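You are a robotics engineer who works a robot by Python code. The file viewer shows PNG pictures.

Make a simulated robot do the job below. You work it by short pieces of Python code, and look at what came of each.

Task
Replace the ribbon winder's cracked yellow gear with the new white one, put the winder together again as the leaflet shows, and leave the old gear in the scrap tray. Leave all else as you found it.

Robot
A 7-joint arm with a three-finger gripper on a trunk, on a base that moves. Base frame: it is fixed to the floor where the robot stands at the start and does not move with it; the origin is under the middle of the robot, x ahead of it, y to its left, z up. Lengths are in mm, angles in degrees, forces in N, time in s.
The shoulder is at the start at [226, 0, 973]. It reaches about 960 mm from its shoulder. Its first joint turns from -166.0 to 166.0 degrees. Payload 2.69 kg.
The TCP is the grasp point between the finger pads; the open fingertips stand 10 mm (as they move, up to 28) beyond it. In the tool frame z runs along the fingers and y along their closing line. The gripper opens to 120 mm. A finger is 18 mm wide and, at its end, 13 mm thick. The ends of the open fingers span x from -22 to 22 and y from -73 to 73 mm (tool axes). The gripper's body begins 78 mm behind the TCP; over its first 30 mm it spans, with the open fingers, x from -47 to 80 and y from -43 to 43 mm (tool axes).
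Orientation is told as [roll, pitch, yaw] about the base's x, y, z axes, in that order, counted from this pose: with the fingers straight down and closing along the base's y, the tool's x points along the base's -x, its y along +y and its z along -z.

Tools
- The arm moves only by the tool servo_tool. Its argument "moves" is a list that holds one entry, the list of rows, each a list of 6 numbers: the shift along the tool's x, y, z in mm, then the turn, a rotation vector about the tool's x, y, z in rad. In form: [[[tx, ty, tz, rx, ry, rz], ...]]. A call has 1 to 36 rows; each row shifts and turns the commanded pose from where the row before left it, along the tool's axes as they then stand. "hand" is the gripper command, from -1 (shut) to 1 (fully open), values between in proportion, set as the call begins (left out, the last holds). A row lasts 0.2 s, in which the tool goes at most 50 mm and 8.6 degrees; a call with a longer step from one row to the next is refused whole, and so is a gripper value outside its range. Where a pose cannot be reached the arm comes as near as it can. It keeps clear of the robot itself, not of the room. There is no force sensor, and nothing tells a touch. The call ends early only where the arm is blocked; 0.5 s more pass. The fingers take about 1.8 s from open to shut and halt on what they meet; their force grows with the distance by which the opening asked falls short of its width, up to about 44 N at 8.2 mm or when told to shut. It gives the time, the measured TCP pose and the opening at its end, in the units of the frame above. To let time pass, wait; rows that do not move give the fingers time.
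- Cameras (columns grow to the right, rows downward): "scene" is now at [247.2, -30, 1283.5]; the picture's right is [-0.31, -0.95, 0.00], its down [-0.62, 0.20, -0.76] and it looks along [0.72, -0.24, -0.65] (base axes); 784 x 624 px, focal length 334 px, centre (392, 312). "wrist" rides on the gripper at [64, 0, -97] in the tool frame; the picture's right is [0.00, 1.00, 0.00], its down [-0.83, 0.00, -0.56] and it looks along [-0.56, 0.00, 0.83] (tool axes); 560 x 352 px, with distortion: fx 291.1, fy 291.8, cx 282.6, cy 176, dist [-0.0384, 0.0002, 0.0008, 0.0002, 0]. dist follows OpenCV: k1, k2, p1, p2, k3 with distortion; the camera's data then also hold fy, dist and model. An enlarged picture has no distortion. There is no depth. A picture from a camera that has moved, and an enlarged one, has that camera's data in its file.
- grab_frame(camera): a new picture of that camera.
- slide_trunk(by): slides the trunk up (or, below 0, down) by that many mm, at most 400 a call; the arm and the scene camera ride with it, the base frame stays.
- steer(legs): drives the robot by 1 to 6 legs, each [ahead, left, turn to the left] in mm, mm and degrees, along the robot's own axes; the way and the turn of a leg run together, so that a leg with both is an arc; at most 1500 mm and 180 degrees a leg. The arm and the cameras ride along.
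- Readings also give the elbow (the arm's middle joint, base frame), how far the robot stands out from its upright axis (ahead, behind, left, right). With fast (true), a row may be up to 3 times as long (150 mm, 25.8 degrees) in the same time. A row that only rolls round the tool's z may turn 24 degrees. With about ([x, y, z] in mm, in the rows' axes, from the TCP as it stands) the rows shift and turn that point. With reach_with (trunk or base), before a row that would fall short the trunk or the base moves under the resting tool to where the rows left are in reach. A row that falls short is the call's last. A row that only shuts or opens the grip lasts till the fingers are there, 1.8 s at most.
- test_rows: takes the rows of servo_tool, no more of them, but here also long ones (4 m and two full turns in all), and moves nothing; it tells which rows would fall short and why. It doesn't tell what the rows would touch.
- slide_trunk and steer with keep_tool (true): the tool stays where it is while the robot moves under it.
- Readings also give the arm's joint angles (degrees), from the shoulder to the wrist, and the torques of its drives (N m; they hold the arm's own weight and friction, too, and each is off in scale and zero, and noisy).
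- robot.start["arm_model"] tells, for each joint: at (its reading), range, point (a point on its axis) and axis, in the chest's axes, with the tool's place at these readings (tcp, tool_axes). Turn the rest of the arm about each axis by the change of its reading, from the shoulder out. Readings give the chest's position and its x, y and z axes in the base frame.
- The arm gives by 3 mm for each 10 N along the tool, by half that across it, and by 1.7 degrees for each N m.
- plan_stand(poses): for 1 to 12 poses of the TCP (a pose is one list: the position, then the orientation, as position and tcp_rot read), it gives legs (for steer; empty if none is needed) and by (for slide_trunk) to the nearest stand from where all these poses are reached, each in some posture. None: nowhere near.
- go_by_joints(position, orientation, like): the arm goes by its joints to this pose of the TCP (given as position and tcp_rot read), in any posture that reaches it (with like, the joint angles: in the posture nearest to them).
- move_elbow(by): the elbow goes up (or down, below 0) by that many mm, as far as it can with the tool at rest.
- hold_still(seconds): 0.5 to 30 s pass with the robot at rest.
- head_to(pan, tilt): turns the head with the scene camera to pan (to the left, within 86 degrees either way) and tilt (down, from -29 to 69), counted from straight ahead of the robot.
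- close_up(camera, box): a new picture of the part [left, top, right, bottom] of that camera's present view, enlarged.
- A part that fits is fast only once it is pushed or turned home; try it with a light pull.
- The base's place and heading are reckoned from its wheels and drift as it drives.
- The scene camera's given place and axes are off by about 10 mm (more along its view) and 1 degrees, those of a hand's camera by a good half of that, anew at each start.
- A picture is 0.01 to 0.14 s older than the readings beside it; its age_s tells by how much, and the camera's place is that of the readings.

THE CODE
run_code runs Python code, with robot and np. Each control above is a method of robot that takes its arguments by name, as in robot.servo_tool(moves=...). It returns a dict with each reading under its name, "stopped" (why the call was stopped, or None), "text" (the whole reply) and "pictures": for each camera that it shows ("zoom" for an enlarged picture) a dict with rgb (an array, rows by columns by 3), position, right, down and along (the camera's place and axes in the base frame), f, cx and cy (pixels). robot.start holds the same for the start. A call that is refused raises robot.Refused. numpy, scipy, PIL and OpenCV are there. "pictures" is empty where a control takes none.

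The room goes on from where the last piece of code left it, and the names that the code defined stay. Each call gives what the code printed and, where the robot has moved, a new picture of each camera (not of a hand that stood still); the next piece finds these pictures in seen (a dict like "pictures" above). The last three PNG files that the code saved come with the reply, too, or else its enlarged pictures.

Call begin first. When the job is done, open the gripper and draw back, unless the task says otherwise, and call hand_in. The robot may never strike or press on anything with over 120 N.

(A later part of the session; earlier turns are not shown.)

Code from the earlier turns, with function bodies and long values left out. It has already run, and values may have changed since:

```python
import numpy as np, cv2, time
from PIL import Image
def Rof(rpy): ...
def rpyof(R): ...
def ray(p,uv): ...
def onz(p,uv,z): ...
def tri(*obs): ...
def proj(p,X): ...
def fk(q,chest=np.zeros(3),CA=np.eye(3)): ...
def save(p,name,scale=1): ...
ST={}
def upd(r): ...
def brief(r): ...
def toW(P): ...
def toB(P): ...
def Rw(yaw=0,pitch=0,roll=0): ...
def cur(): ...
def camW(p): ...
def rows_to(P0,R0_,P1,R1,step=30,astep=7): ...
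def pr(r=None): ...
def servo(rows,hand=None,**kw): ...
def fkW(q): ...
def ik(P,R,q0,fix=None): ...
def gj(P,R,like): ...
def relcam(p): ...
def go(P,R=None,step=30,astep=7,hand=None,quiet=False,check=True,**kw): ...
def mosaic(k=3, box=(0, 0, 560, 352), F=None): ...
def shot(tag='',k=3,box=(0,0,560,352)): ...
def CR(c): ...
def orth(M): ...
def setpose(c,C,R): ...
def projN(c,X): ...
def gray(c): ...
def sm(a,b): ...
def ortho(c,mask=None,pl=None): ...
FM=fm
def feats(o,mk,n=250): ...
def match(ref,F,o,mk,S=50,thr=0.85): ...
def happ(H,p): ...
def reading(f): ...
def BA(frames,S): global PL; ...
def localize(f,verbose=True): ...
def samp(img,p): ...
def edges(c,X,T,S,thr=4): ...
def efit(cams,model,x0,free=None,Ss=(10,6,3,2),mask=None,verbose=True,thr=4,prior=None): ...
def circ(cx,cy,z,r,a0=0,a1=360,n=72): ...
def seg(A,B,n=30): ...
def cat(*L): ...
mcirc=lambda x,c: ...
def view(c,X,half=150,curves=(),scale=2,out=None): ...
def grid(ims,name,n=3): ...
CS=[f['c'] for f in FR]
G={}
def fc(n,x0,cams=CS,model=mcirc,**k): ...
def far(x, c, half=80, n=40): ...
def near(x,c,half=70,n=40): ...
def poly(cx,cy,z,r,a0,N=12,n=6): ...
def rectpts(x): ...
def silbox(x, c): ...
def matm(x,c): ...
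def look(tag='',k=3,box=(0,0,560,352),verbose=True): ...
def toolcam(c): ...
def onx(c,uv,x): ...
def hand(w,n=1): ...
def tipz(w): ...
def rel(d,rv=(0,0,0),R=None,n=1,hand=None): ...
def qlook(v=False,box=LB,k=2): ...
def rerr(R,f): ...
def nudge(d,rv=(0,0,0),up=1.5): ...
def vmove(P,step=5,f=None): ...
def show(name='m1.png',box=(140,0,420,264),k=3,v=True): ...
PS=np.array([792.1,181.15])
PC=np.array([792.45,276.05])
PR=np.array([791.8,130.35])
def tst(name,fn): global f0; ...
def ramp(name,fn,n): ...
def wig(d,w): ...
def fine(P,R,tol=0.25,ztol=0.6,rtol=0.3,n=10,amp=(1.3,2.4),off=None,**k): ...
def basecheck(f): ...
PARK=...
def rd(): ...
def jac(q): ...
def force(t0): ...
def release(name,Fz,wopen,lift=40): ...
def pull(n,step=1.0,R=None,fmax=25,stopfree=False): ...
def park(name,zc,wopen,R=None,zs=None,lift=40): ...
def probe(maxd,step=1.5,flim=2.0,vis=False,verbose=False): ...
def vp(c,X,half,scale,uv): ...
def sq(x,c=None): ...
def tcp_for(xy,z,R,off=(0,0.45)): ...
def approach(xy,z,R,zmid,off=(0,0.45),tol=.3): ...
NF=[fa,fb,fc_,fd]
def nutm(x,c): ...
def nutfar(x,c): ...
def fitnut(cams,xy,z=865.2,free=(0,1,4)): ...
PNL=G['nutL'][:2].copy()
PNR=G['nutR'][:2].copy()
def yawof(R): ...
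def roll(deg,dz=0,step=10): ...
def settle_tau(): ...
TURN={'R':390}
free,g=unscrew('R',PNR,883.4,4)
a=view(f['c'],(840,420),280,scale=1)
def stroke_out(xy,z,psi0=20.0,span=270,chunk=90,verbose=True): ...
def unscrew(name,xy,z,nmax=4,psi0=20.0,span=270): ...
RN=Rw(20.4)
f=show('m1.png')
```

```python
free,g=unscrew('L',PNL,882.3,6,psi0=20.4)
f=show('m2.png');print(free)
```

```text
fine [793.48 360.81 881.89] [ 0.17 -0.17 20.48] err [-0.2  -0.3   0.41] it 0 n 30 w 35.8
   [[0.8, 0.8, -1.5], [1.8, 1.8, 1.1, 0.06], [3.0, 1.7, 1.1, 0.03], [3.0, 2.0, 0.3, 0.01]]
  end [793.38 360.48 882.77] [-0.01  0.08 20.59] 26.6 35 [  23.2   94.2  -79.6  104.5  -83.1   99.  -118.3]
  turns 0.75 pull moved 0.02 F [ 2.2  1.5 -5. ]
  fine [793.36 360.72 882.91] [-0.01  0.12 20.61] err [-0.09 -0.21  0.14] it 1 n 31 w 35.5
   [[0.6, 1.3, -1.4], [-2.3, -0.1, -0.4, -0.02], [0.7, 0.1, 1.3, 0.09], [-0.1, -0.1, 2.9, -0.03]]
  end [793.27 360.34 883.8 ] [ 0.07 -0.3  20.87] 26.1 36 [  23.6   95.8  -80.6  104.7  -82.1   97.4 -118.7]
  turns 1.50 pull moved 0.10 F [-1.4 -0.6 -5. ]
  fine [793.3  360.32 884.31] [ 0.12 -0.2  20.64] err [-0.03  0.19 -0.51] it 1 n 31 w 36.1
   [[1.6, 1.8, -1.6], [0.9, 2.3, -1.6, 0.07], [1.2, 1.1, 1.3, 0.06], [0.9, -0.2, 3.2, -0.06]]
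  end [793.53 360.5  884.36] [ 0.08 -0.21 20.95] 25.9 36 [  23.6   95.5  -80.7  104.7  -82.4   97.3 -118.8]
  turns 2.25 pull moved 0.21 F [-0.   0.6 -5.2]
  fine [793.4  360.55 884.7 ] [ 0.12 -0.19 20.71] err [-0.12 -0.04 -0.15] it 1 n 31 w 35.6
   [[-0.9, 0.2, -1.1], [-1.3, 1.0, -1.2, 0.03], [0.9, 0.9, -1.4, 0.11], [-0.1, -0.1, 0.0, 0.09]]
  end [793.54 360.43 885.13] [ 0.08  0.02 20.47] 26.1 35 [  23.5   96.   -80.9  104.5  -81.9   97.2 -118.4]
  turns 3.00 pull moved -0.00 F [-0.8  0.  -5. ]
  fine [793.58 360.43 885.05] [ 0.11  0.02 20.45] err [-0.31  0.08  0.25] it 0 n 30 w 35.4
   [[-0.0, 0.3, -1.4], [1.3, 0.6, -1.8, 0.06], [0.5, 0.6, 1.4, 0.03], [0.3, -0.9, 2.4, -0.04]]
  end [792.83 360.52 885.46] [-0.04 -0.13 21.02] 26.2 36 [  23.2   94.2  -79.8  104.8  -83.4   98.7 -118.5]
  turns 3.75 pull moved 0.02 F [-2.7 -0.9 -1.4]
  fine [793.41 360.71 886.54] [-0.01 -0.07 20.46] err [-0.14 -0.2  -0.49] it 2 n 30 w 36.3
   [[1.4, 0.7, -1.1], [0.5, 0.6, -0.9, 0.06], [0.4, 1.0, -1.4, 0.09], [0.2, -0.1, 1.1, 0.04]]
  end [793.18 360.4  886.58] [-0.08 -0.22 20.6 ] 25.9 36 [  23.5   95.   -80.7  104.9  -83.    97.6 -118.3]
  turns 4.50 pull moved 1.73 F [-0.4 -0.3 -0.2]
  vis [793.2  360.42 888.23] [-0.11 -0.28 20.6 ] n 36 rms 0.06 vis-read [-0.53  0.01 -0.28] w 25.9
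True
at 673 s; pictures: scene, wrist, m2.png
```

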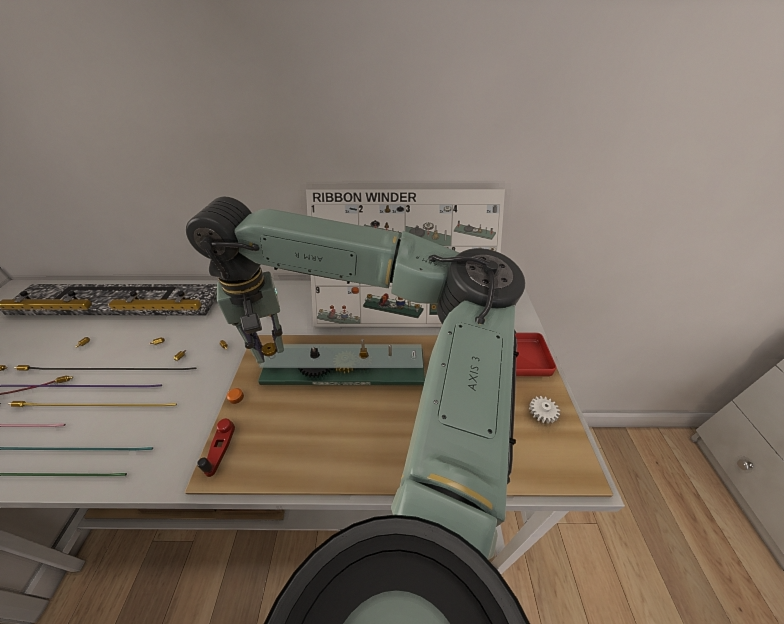

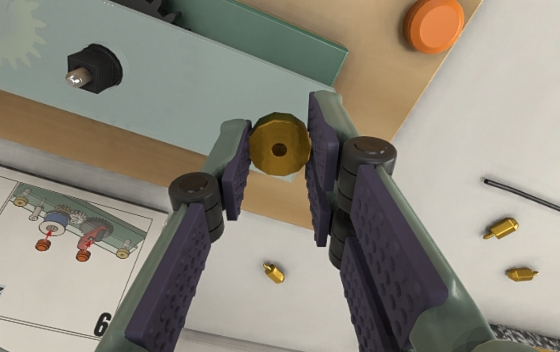

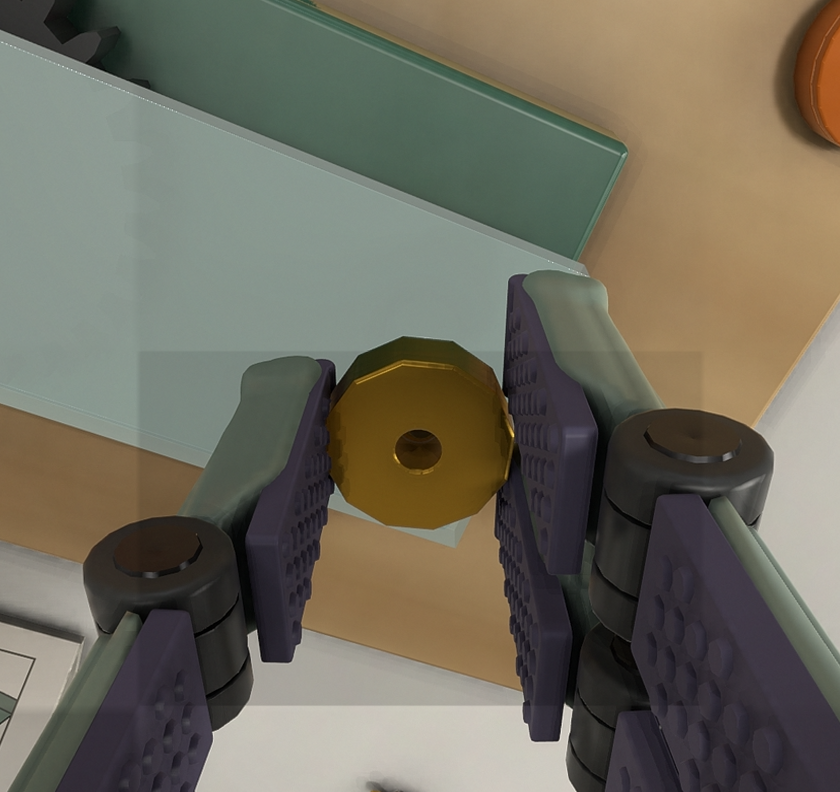

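```python
rel([0,0,12],R=f['Rv'],n=6);g=qlook(True);rel([0,0,35],R=f['Rv'],n=5);FNL0=show('m1.png')
PARK['nutL']=(603,330)
f=park('nutL',838.3,40,lift=64);a=view(f['c'],(840,420),280,scale=1);Image.fromarray(a).save('m3.png')
go([680,330,945],Rw(0),quiet=True);go([790,320,935],Rw(0),hand=1);fa=look()
go([790,125,935],Rw(0));fb=look()
go([792,290,945],Rw(-90));fc_=look()
go([792,150,945],Rw(-90));fd=look()
CVF=[fa,fb,fc_,fd]
grid([view(fa['c'],[*PNL,851],70,scale=3),view(fa['c'],[*PC,851],70,scale=3),view(fb['c'],[*PS,851],70,scale=3),view(fb['c'],[*PR,851],70,scale=3),view(fb['c'],[*PNR,851],70,scale=3),view(fc_['c'],[*PC,851],70,scale=3),view(fd['c'],[*PS,851],70,scale=3),view(fd['c'],[*PNR,851],70,scale=3)],'v.png',4)
```

```text
vis [792.73 360.75 901.3 ] [-0.1  -0.25 20.57] n 37 rms 0.03 vis-read [-1.04 -1.12  0.07] w 25.9
  vis [792.62 360.76 935.88] [-0.1  -0.26 20.59] n 57 rms 0.03 vis-read [-0.19 -0.7  -0.2 ] w 25.9
   cmd 836.4 z 838.92 lag 2.50 xy [ 1.05 -0.54] F [-0.5 -0.5  7.5]
  parked nutL [603.35 329.78 838.98]
t 692.7 W [789.73 319.39 933.1 ] rpy [ 0.2 -0.3 -0.1] w 119.8 q [  30.8  103.8  -79.3  107.3  -73.9   95.6 -101.2]
  vis [789.21 318.54 933.85] [ 0.17 -0.53 -0.18] n 77 rms 0.05 vis-read [-0.05 -0.93  1.12] w 119.5
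t 695.0 W [790.79 124.24 937.5 ] rpy [ 0.3 -0.1 -0. ] w 119.5 q [  59.8  102.9  -75.7  115.1  -72.1   96.7 -121.7]
  vis [790.7  124.94 938.15] [ 0.16 -0.04 -0.15] n 184 rms 0.06 vis-read [-0.11  0.12  0.19] w 119.5
t 698.4 W [791.43 290.53 944.  ] rpy [ -0.4  -0.4 -90.3] w 119.5 q [ 35.4 108.9 -81.1 107.7 -69.   92.9 -15.4]
  vis [792.04 289.9  944.13] [ -0.36  -0.39 -90.14] n 68 rms 0.03 vis-read [0.74 0.24 0.41] w 119.5
t 700.4 W [790.78 151.5  944.5 ] rpy [  0.3   0.4 -90. ] w 119.5 q [ 56.8 105.5 -76.5 114.6 -70.3  94.9 -29.4]
  vis [791.34 150.44 944.63] [  0.28   0.23 -90.05] n 56 rms 0.04 vis-read [ 0.27 -0.2   0.77] w 119.5
at 701 s; pictures: scene, wrist, m1.png, m3.png, v.png
```

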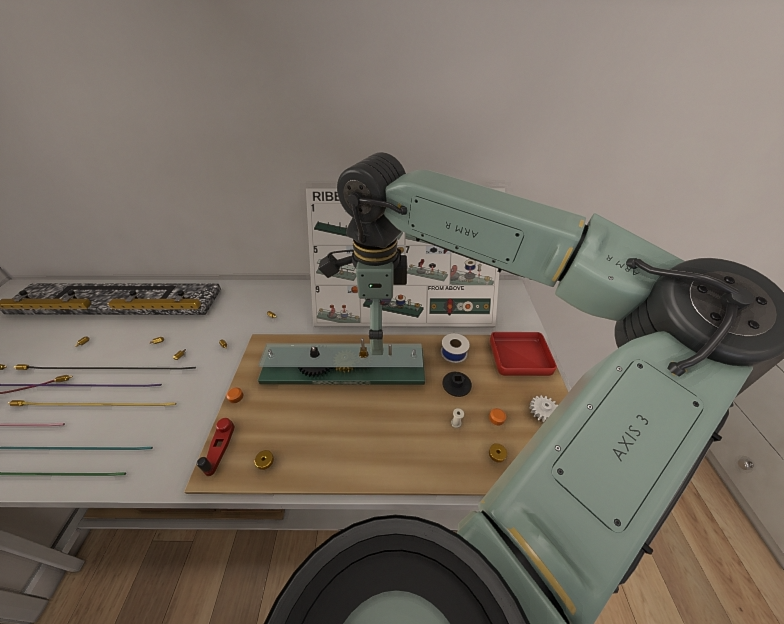

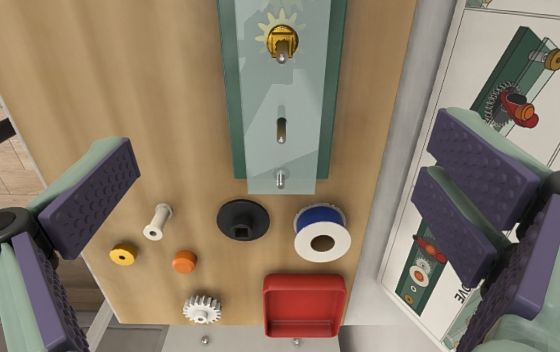

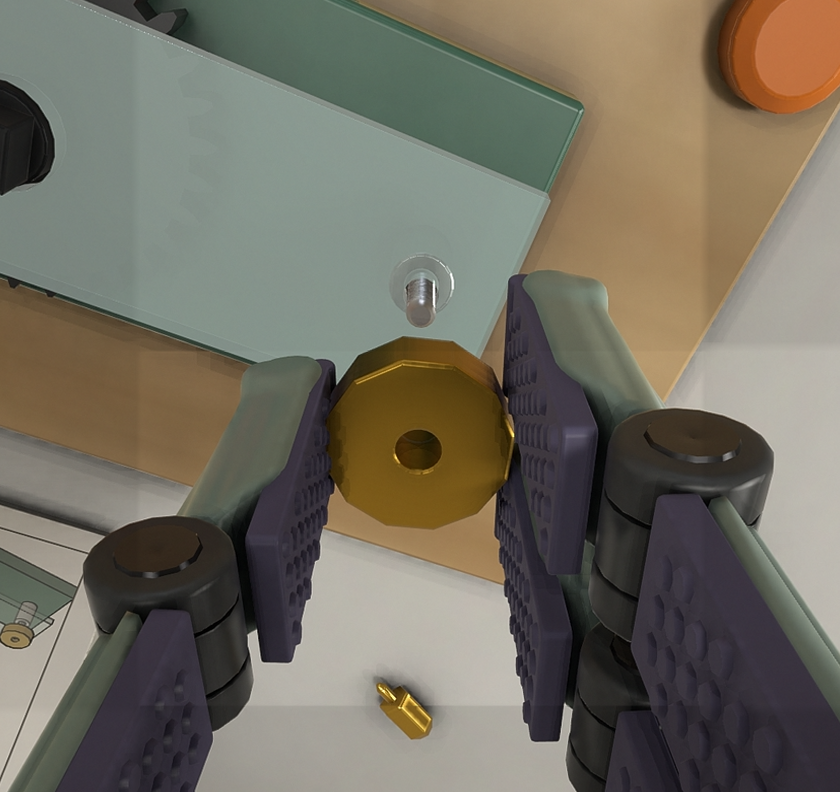

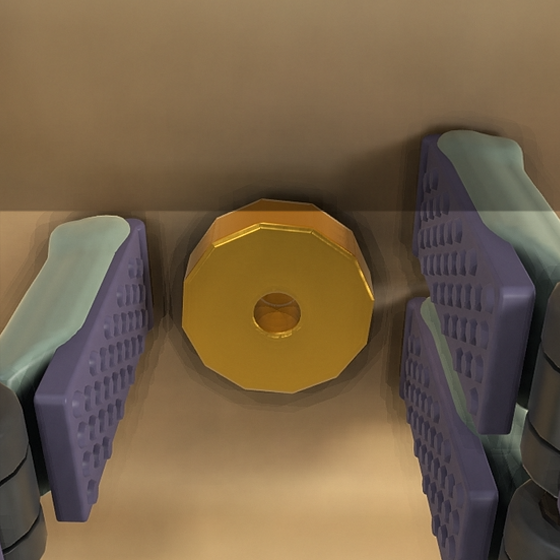

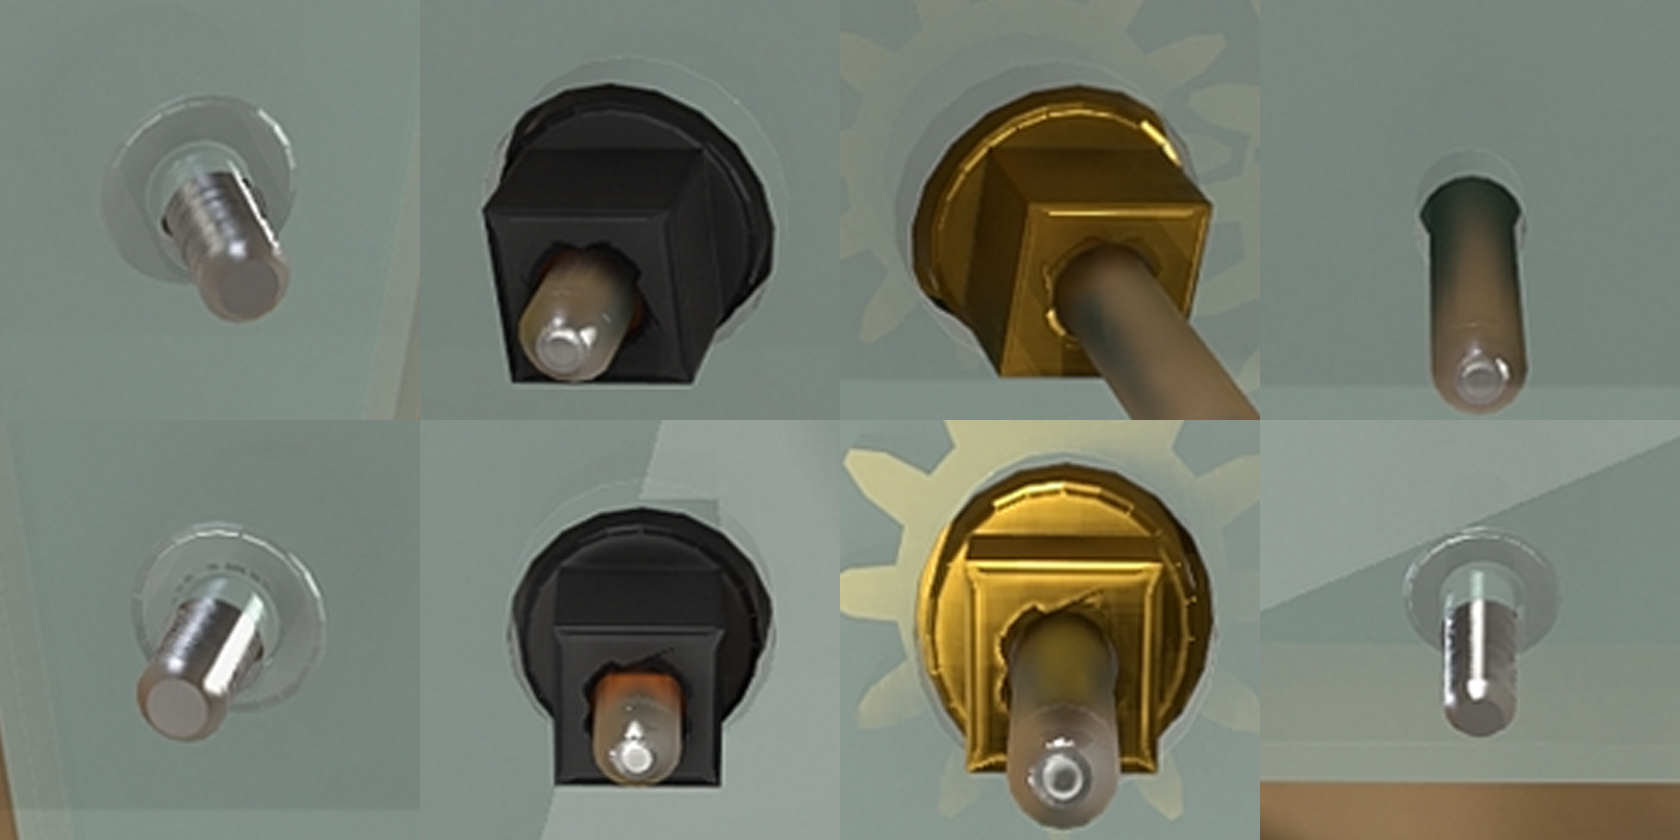

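```python
cams=[f['c'] for f in CVF]
fc('cover2',G['cover'],cams=cams,model=silbox,Ss=(5,3,2));print(G['cover'])
A,B,C,D=cams
print('postR',*tri((B,vp(B,[*PNR,851],70,3,(181,707-420))),(D,vp(D,[*PNR,851],70,3,(1478-1260,713-420)))))
print('pinC',*tri((A,vp(A,[*PC,851],70,3,(562-420,347))),(C,vp(C,[*PC,851],70,3,(635-420,759-420)))))
print('postL',onz(A,vp(A,[*PNL,851],70,3,(248,286)),863.5))
fc('sqC',[792.37,276,863.3,6.0,-.27],cams=[A,C],model=sq,Ss=(4,3,2));fc('sqS',[792.1,181.2,863.3,6.0,-.27],cams=[B,D],model=sq,Ss=(4,3,2))
RCV=Rw(-90.28)
go([792.3,222.8,930],RCV,hand=68/60-1)
approach([792.3,222.8],872.8,RCV,900,off=(0,.3),tol=.3);f=show(box=(0,0,560,352))
```

```text
cover2   fit [793.   223.16 851.72  26.93 154.67  -0.18 846.11] inl 380/380 of 640 rms 0.18
[792.3  223.17 851.44  26.93 154.68  -0.28 845.69]
postR [792.34  84.75 863.76] [0.11 0.11]
pinC [792.86 276.16 873.51] [0.06 0.06]
postL [793.44 360.96 863.5 ]
sqC   fit [793.04 276.09 864.85   6.02  -0.3 ] inl 66/73 of 96 rms 0.26
sqS   fit [792.36 181.39 863.73   5.74  -0.46] inl 51/59 of 96 rms 0.19
t 701.9 W [792.04 221.22 931.  ] rpy [  0.1  -0.1 -90.2] w 67.9 q [ 46.2 106.6 -80.1 112.8 -70.8  92.5 -21.4]
  fine [791.57 222.63 900.04] [ -0.     0.21 -90.09] err [ 0.43  0.17 -0.04] it 1 n 18 w 67.9
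  fine [792.01 222.94 872.84] [  0.04   0.22 -90.08] err [-0.01 -0.14 -0.04] it 7 n 14 w 67.9
  vis [792.04 222.94 872.9 ] [  0.     0.21 -90.08] n 22 rms 0.09 vis-read [-0.18  0.5   0.02] w 67.9
at 716 s; pictures: scene, wrist, m1.png
```

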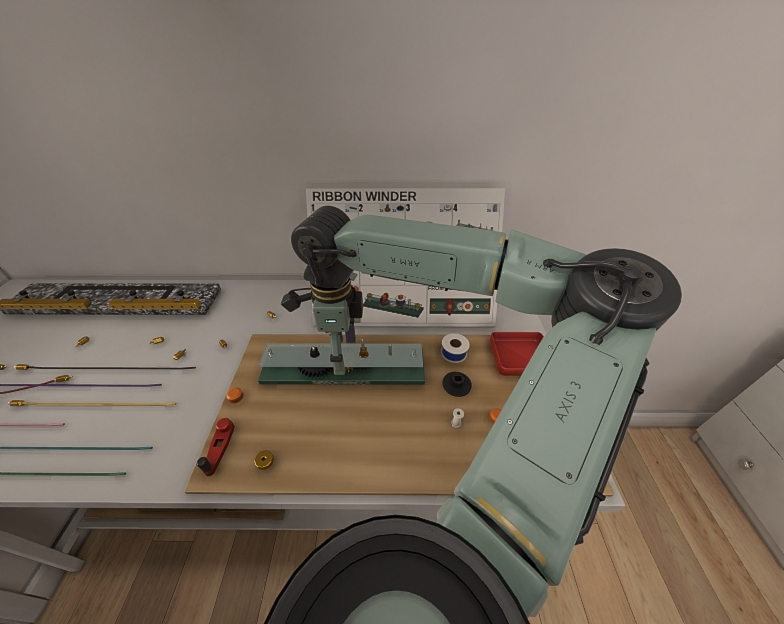

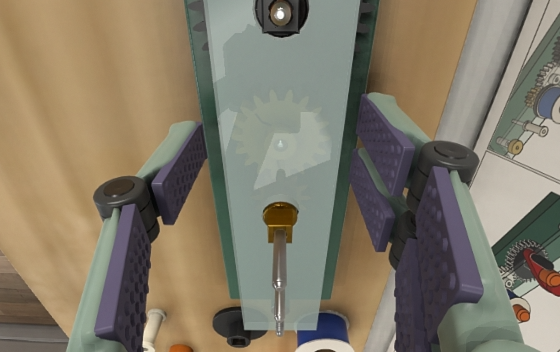

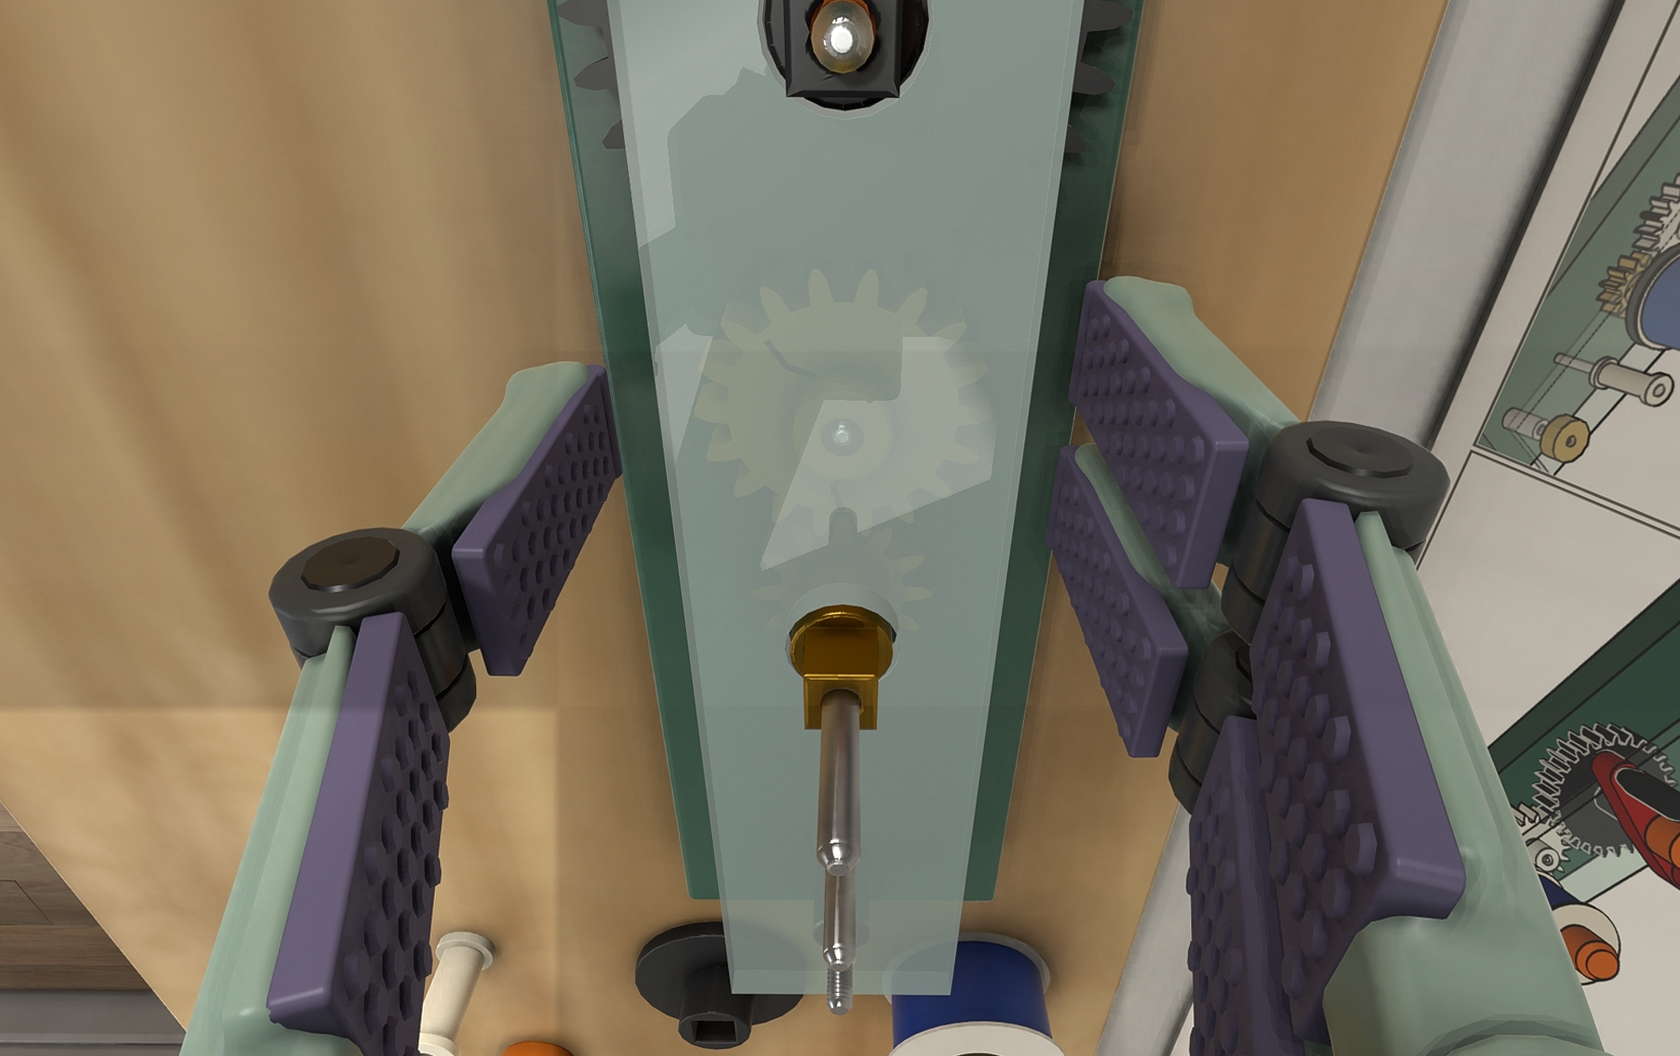

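```python
for nm,cs in (('old',CS[:4]),('preNut',[f['c'] for f in NF]),('now0',cams[:2]),('now90',cams[2:]),('here',[f['c']])):
    print(nm,(efit(cs,silbox,G['base'],free=[0,1,5],Ss=(6,4,2),verbose=False,mask=FM)-G['base'])[[0,1,5]],(efit(cs,silbox,G['cover'],free=[0,1,5],Ss=(6,4,2),verbose=False,mask=FM if nm!='here' else None)-G['cover'])[[0,1,5]])
fine(tcp_for([793.0,222.9],872.8,RCV,(0,.3)),RCV,tol=.3,box=(280,88,560,352))
tb=settle_tau();r=hand(0);pr(r);print(force(tb));FCV0=show(box=(0,0,560,352))
```

```text
old [ 0.06 -0.09 -0.01] [ 0.02 -0.03 -0.01]
preNut [-0.03 -0.18  0.03] [ 0.   -0.03 -0.  ]
now0 [ 0.42 -0.04  0.07] [ 0.8  -0.06  0.1 ]
now90 [0.5  0.05 0.11] [ 0.69 -0.18  0.12]
here [0.44 0.   0.07] [ 0.6  -0.23  0.15]
  fine [792.88 223.17 872.56] [  0.07   0.2  -90.07] err [-0.18 -0.27  0.24] it 5 n 21 w 67.9
t 724.0 W [792.75 223.54 872.  ] rpy [  0.1   0.3 -90. ] w 54.0 q [ 45.9 102.9 -86.1 115.6 -76.6  87.8 -19.9]
[ 0.14 -0.18  0.09]
  vis [792.99 223.18 872.68] [  0.05   0.19 -90.09] n 27 rms 0.05 vis-read [ 0.07 -0.35  0.99] w 54.0
at 725 s; pictures: scene, wrist, m1.png
```

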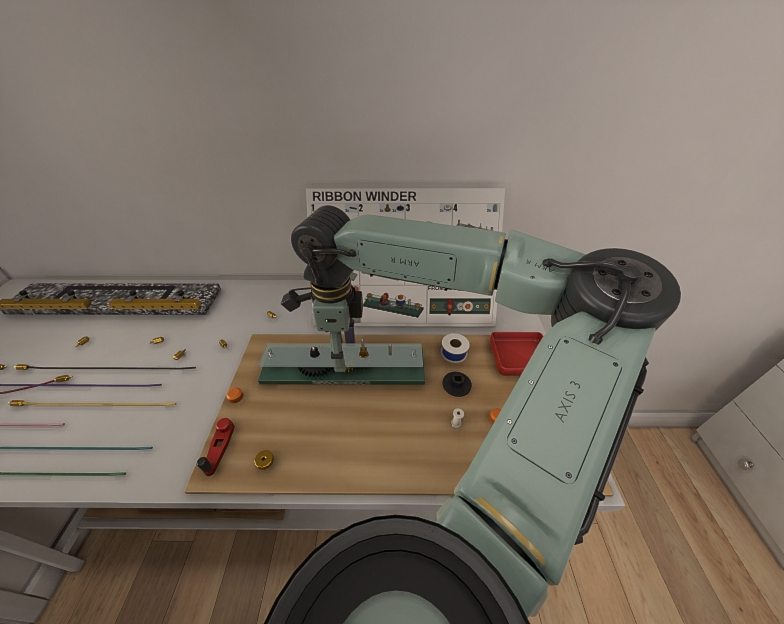

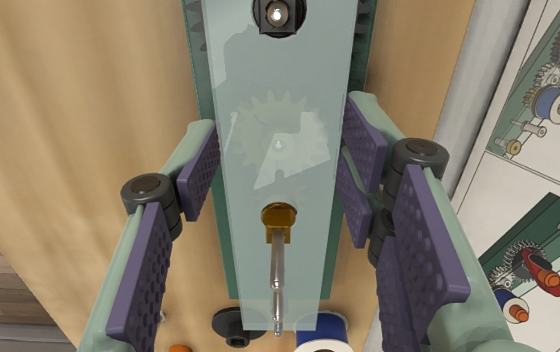

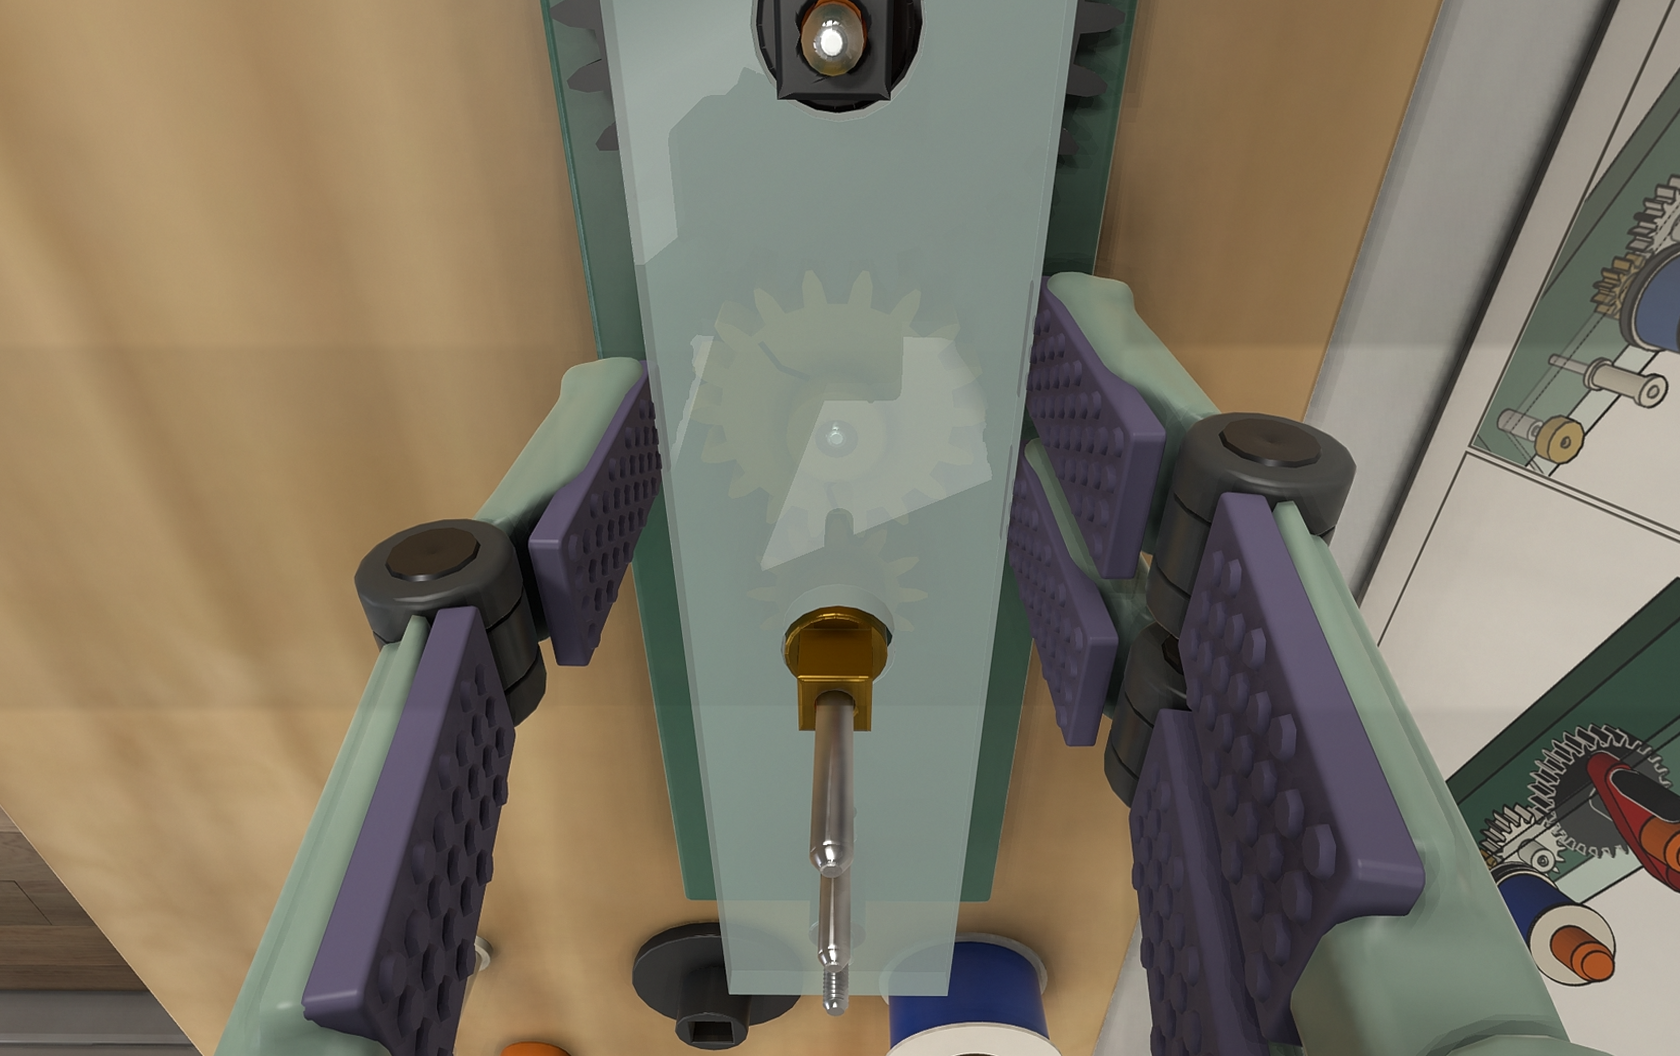

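```python
RB=(280,88,560,352)
R_=FCV0['Rv'];t0=settle_tau()
for d in (2,2,4,4,4,5,8,10,12,14):
    rel([0,0,d],R=R_,n=max(1,int(d/2)));g=qlook(box=RB);F=force(t0);print(g['Pv'],rpyof(g['Rv']),g['n'],F.round(1),g['w'])
    if np.abs(F).max()>6: break
FCV1=show(box=(0,0,560,352))
```

```text
[792.87 223.25 874.09] [  0.01   0.19 -90.09] 27 [-0.2 -0.1 -0.9] 54.0
[792.97 223.31 875.72] [ -0.02   0.17 -90.11] 28 [-0.4  0.2 -1. ] 54.0
[792.99 223.27 879.97] [  0.04   0.2  -90.07] 29 [-0.3  0.1 -0.9] 54.0
[793.02 223.32 883.93] [  0.06   0.19 -90.08] 32 [-1.   0.  -0.4] 54.0
[793.06 223.41 888.35] [  0.     0.18 -90.1 ] 33 [-0.8 -0.1 -0.1] 54.0
[793.06 223.47 893.12] [  0.01   0.19 -90.08] 36 [-1.1 -0.3 -0.9] 54.0
[793.39 222.9  901.57] [ -0.04   0.17 -90.13] 38 [-1.   0.  -0.9] 54.0
[792.97 222.68 911.55] [ -0.02   0.18 -90.11] 37 [-1.2 -0.1 -0.2] 54.0
[793.09 222.87 923.55] [ -0.03   0.18 -90.1 ] 37 [-2.1 -0.3  0.2] 54.0
[793.13 222.7  937.19] [ -0.     0.21 -90.07] 42 [-2.1 -0.1 -0.1] 54.0
  vis [793.28 222.8  937.21] [ -0.06   0.18 -90.11] n 66 rms 0.04 vis-read [-0.34  0.76  0.39] w 54.0
at 740 s; pictures: scene, wrist, m1.png
```

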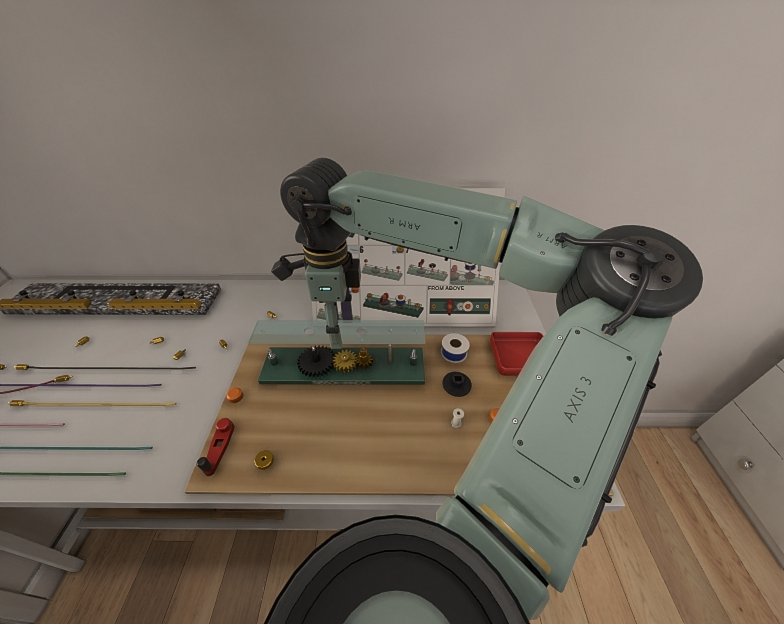

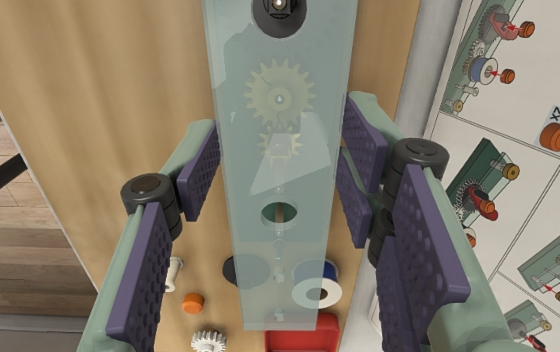

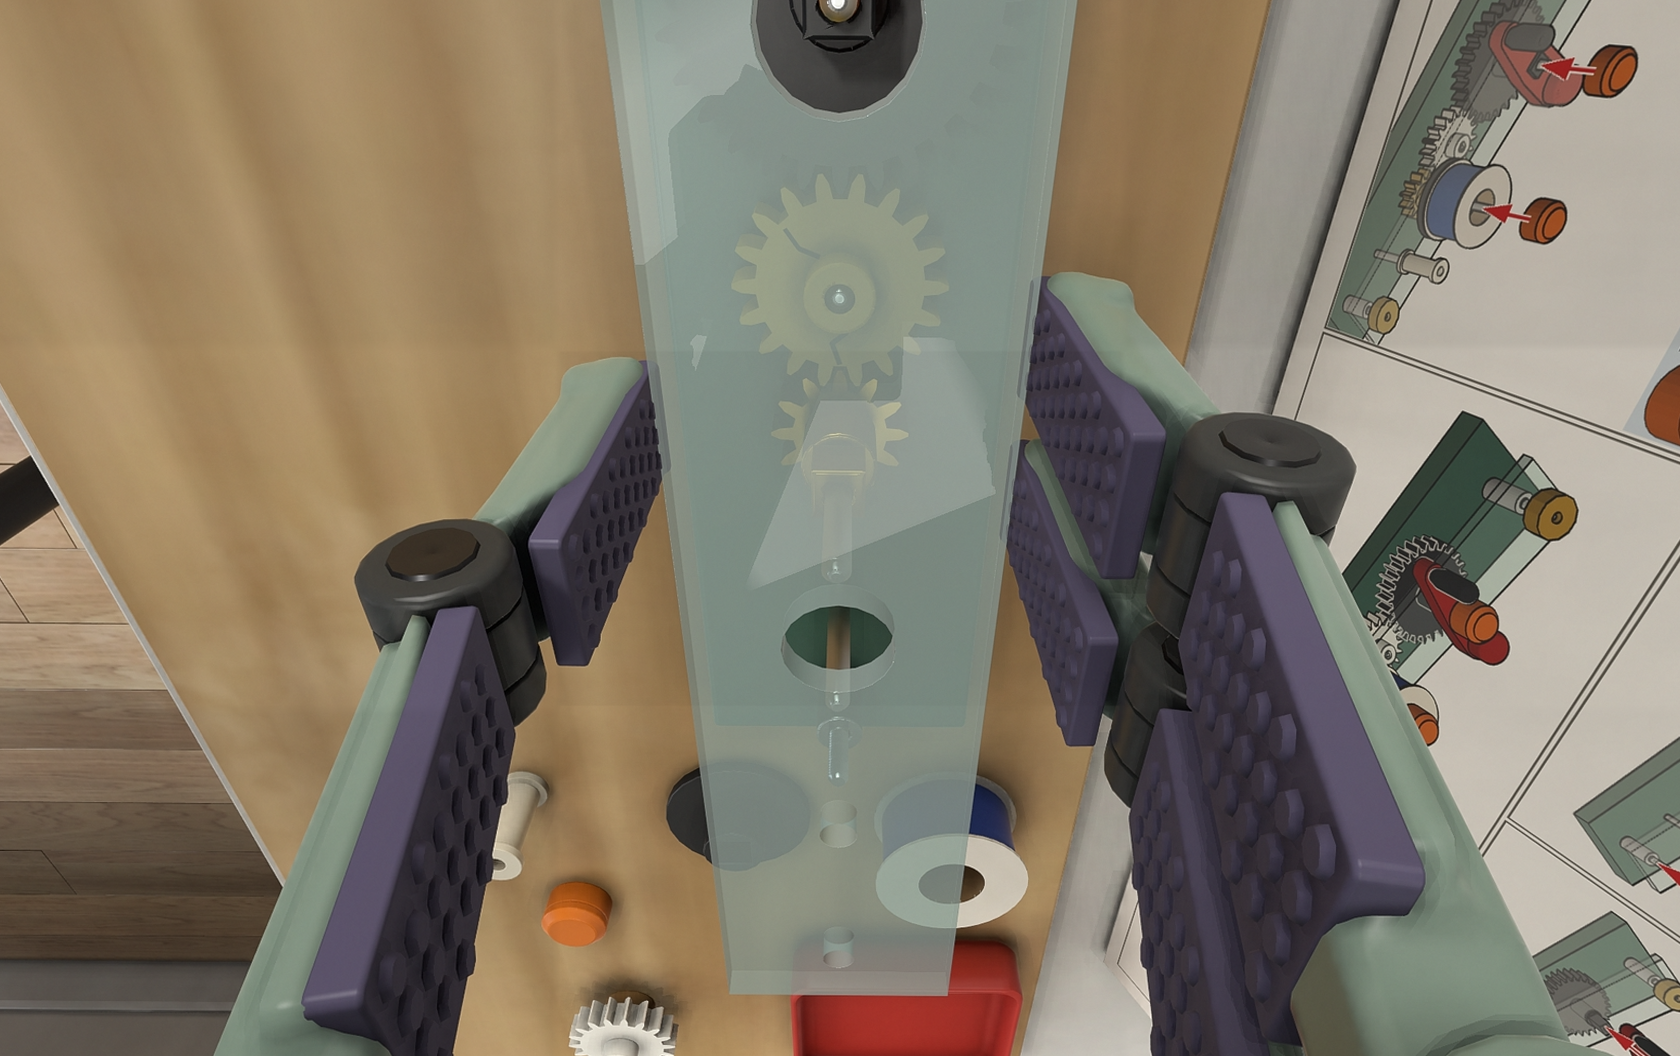

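```python
go([682,223,937],RCV,step=12,quiet=True);go([682,223,855],RCV,step=12,quiet=True);go([682,223,839],RCV,step=4)
P,Fz=probe(8,step=1.0,verbose=True);assert Fz>1.5
f=release('cover',Fz,70,lift=64);save(f['c'],'m3.png')
go([730,219,935],Rw(0),hand=1);fa=look()
go([800,219,915],Rw(0));fb=look()
go([845,219,925],Rw(0,10));fc_=look()
go([792,190,925],Rw(-90));fd=look()
GF=[fa,fb,fc_,fd]
grid([view(f['c'],[792.6,225,835],300,scale=1.35) for f in GF],'v.png',2)
```

```text
t 746.1 W [682.1  222.69 839.3 ] rpy [  0.2   0.1 -90.6] w 54.0 q [ 52.1 102.9 -86.4 136.6 -78.7  82.9  -5.1]
   cmd 839.1 z 838.98 lag -0.12 xy [ 0.27 -0.53] F [0.3 0.3 0.5]
   cmd 838.1 z 837.49 lag -0.61 xy [ 0.24 -0.52] F [0.4 0.2 0.2]
   cmd 837.1 z 835.88 lag -1.22 xy [0.16 0.28] F [-0.1 -0.5  1. ]
   cmd 836.1 z 835.72 lag -0.37 xy [0.16 0.41] F [ 0.3 -0.   3.2]
  parked cover [682.   222.64 835.77]
t 758.3 W [730.82 219.14 934.3 ] rpy [ 0.   0.4 -0.2] w 119.5 q [  49.   101.1  -72.3  123.5  -70.4   98.3 -102.2]
  vis [730.93 219.24 934.48] [ 0.04  0.37 -0.02] n 114 rms 0.04 vis-read [0.39 0.03 0.04] w 119.5
t 759.8 W [799.07 219.99 914.5 ] rpy [-0.   0.2 -0.1] w 119.5 q [  44.7   99.4  -77.6  112.2  -76.4   97.7 -110.5]
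  vis [800.19 219.52 914.94] [ 0.04 -0.2  -0.02] n 102 rms 0.07 vis-read [ 0.65 -0.2   0.49] w 119.5
t 761.1 W [847.4  220.48 924.9 ] rpy [ 0.1 10.3  0.5] w 119.5 q [  37.5  101.6  -82.4   93.5  -69.1  102.1 -121.5]
  vis [847.41 219.2  926.03] [0.06 9.91 0.48] n 96 rms 0.04 vis-read [ 0.58  0.04 -0.49] w 119.5
t 764.6 W [791.05 190.46 924.2 ] rpy [ -0.1   0.  -90.3] w 119.5 q [ 51.5 108.9 -81.9 114.7 -69.4  89.2 -25.2]
  vis [791.63 190.58 922.97] [ -0.12   0.08 -90.17] n 45 rms 0.03 vis-read [-0.18 -0.13 -0.66] w 119.5
at 765 s; pictures: scene, wrist, m3.png, v.png
```

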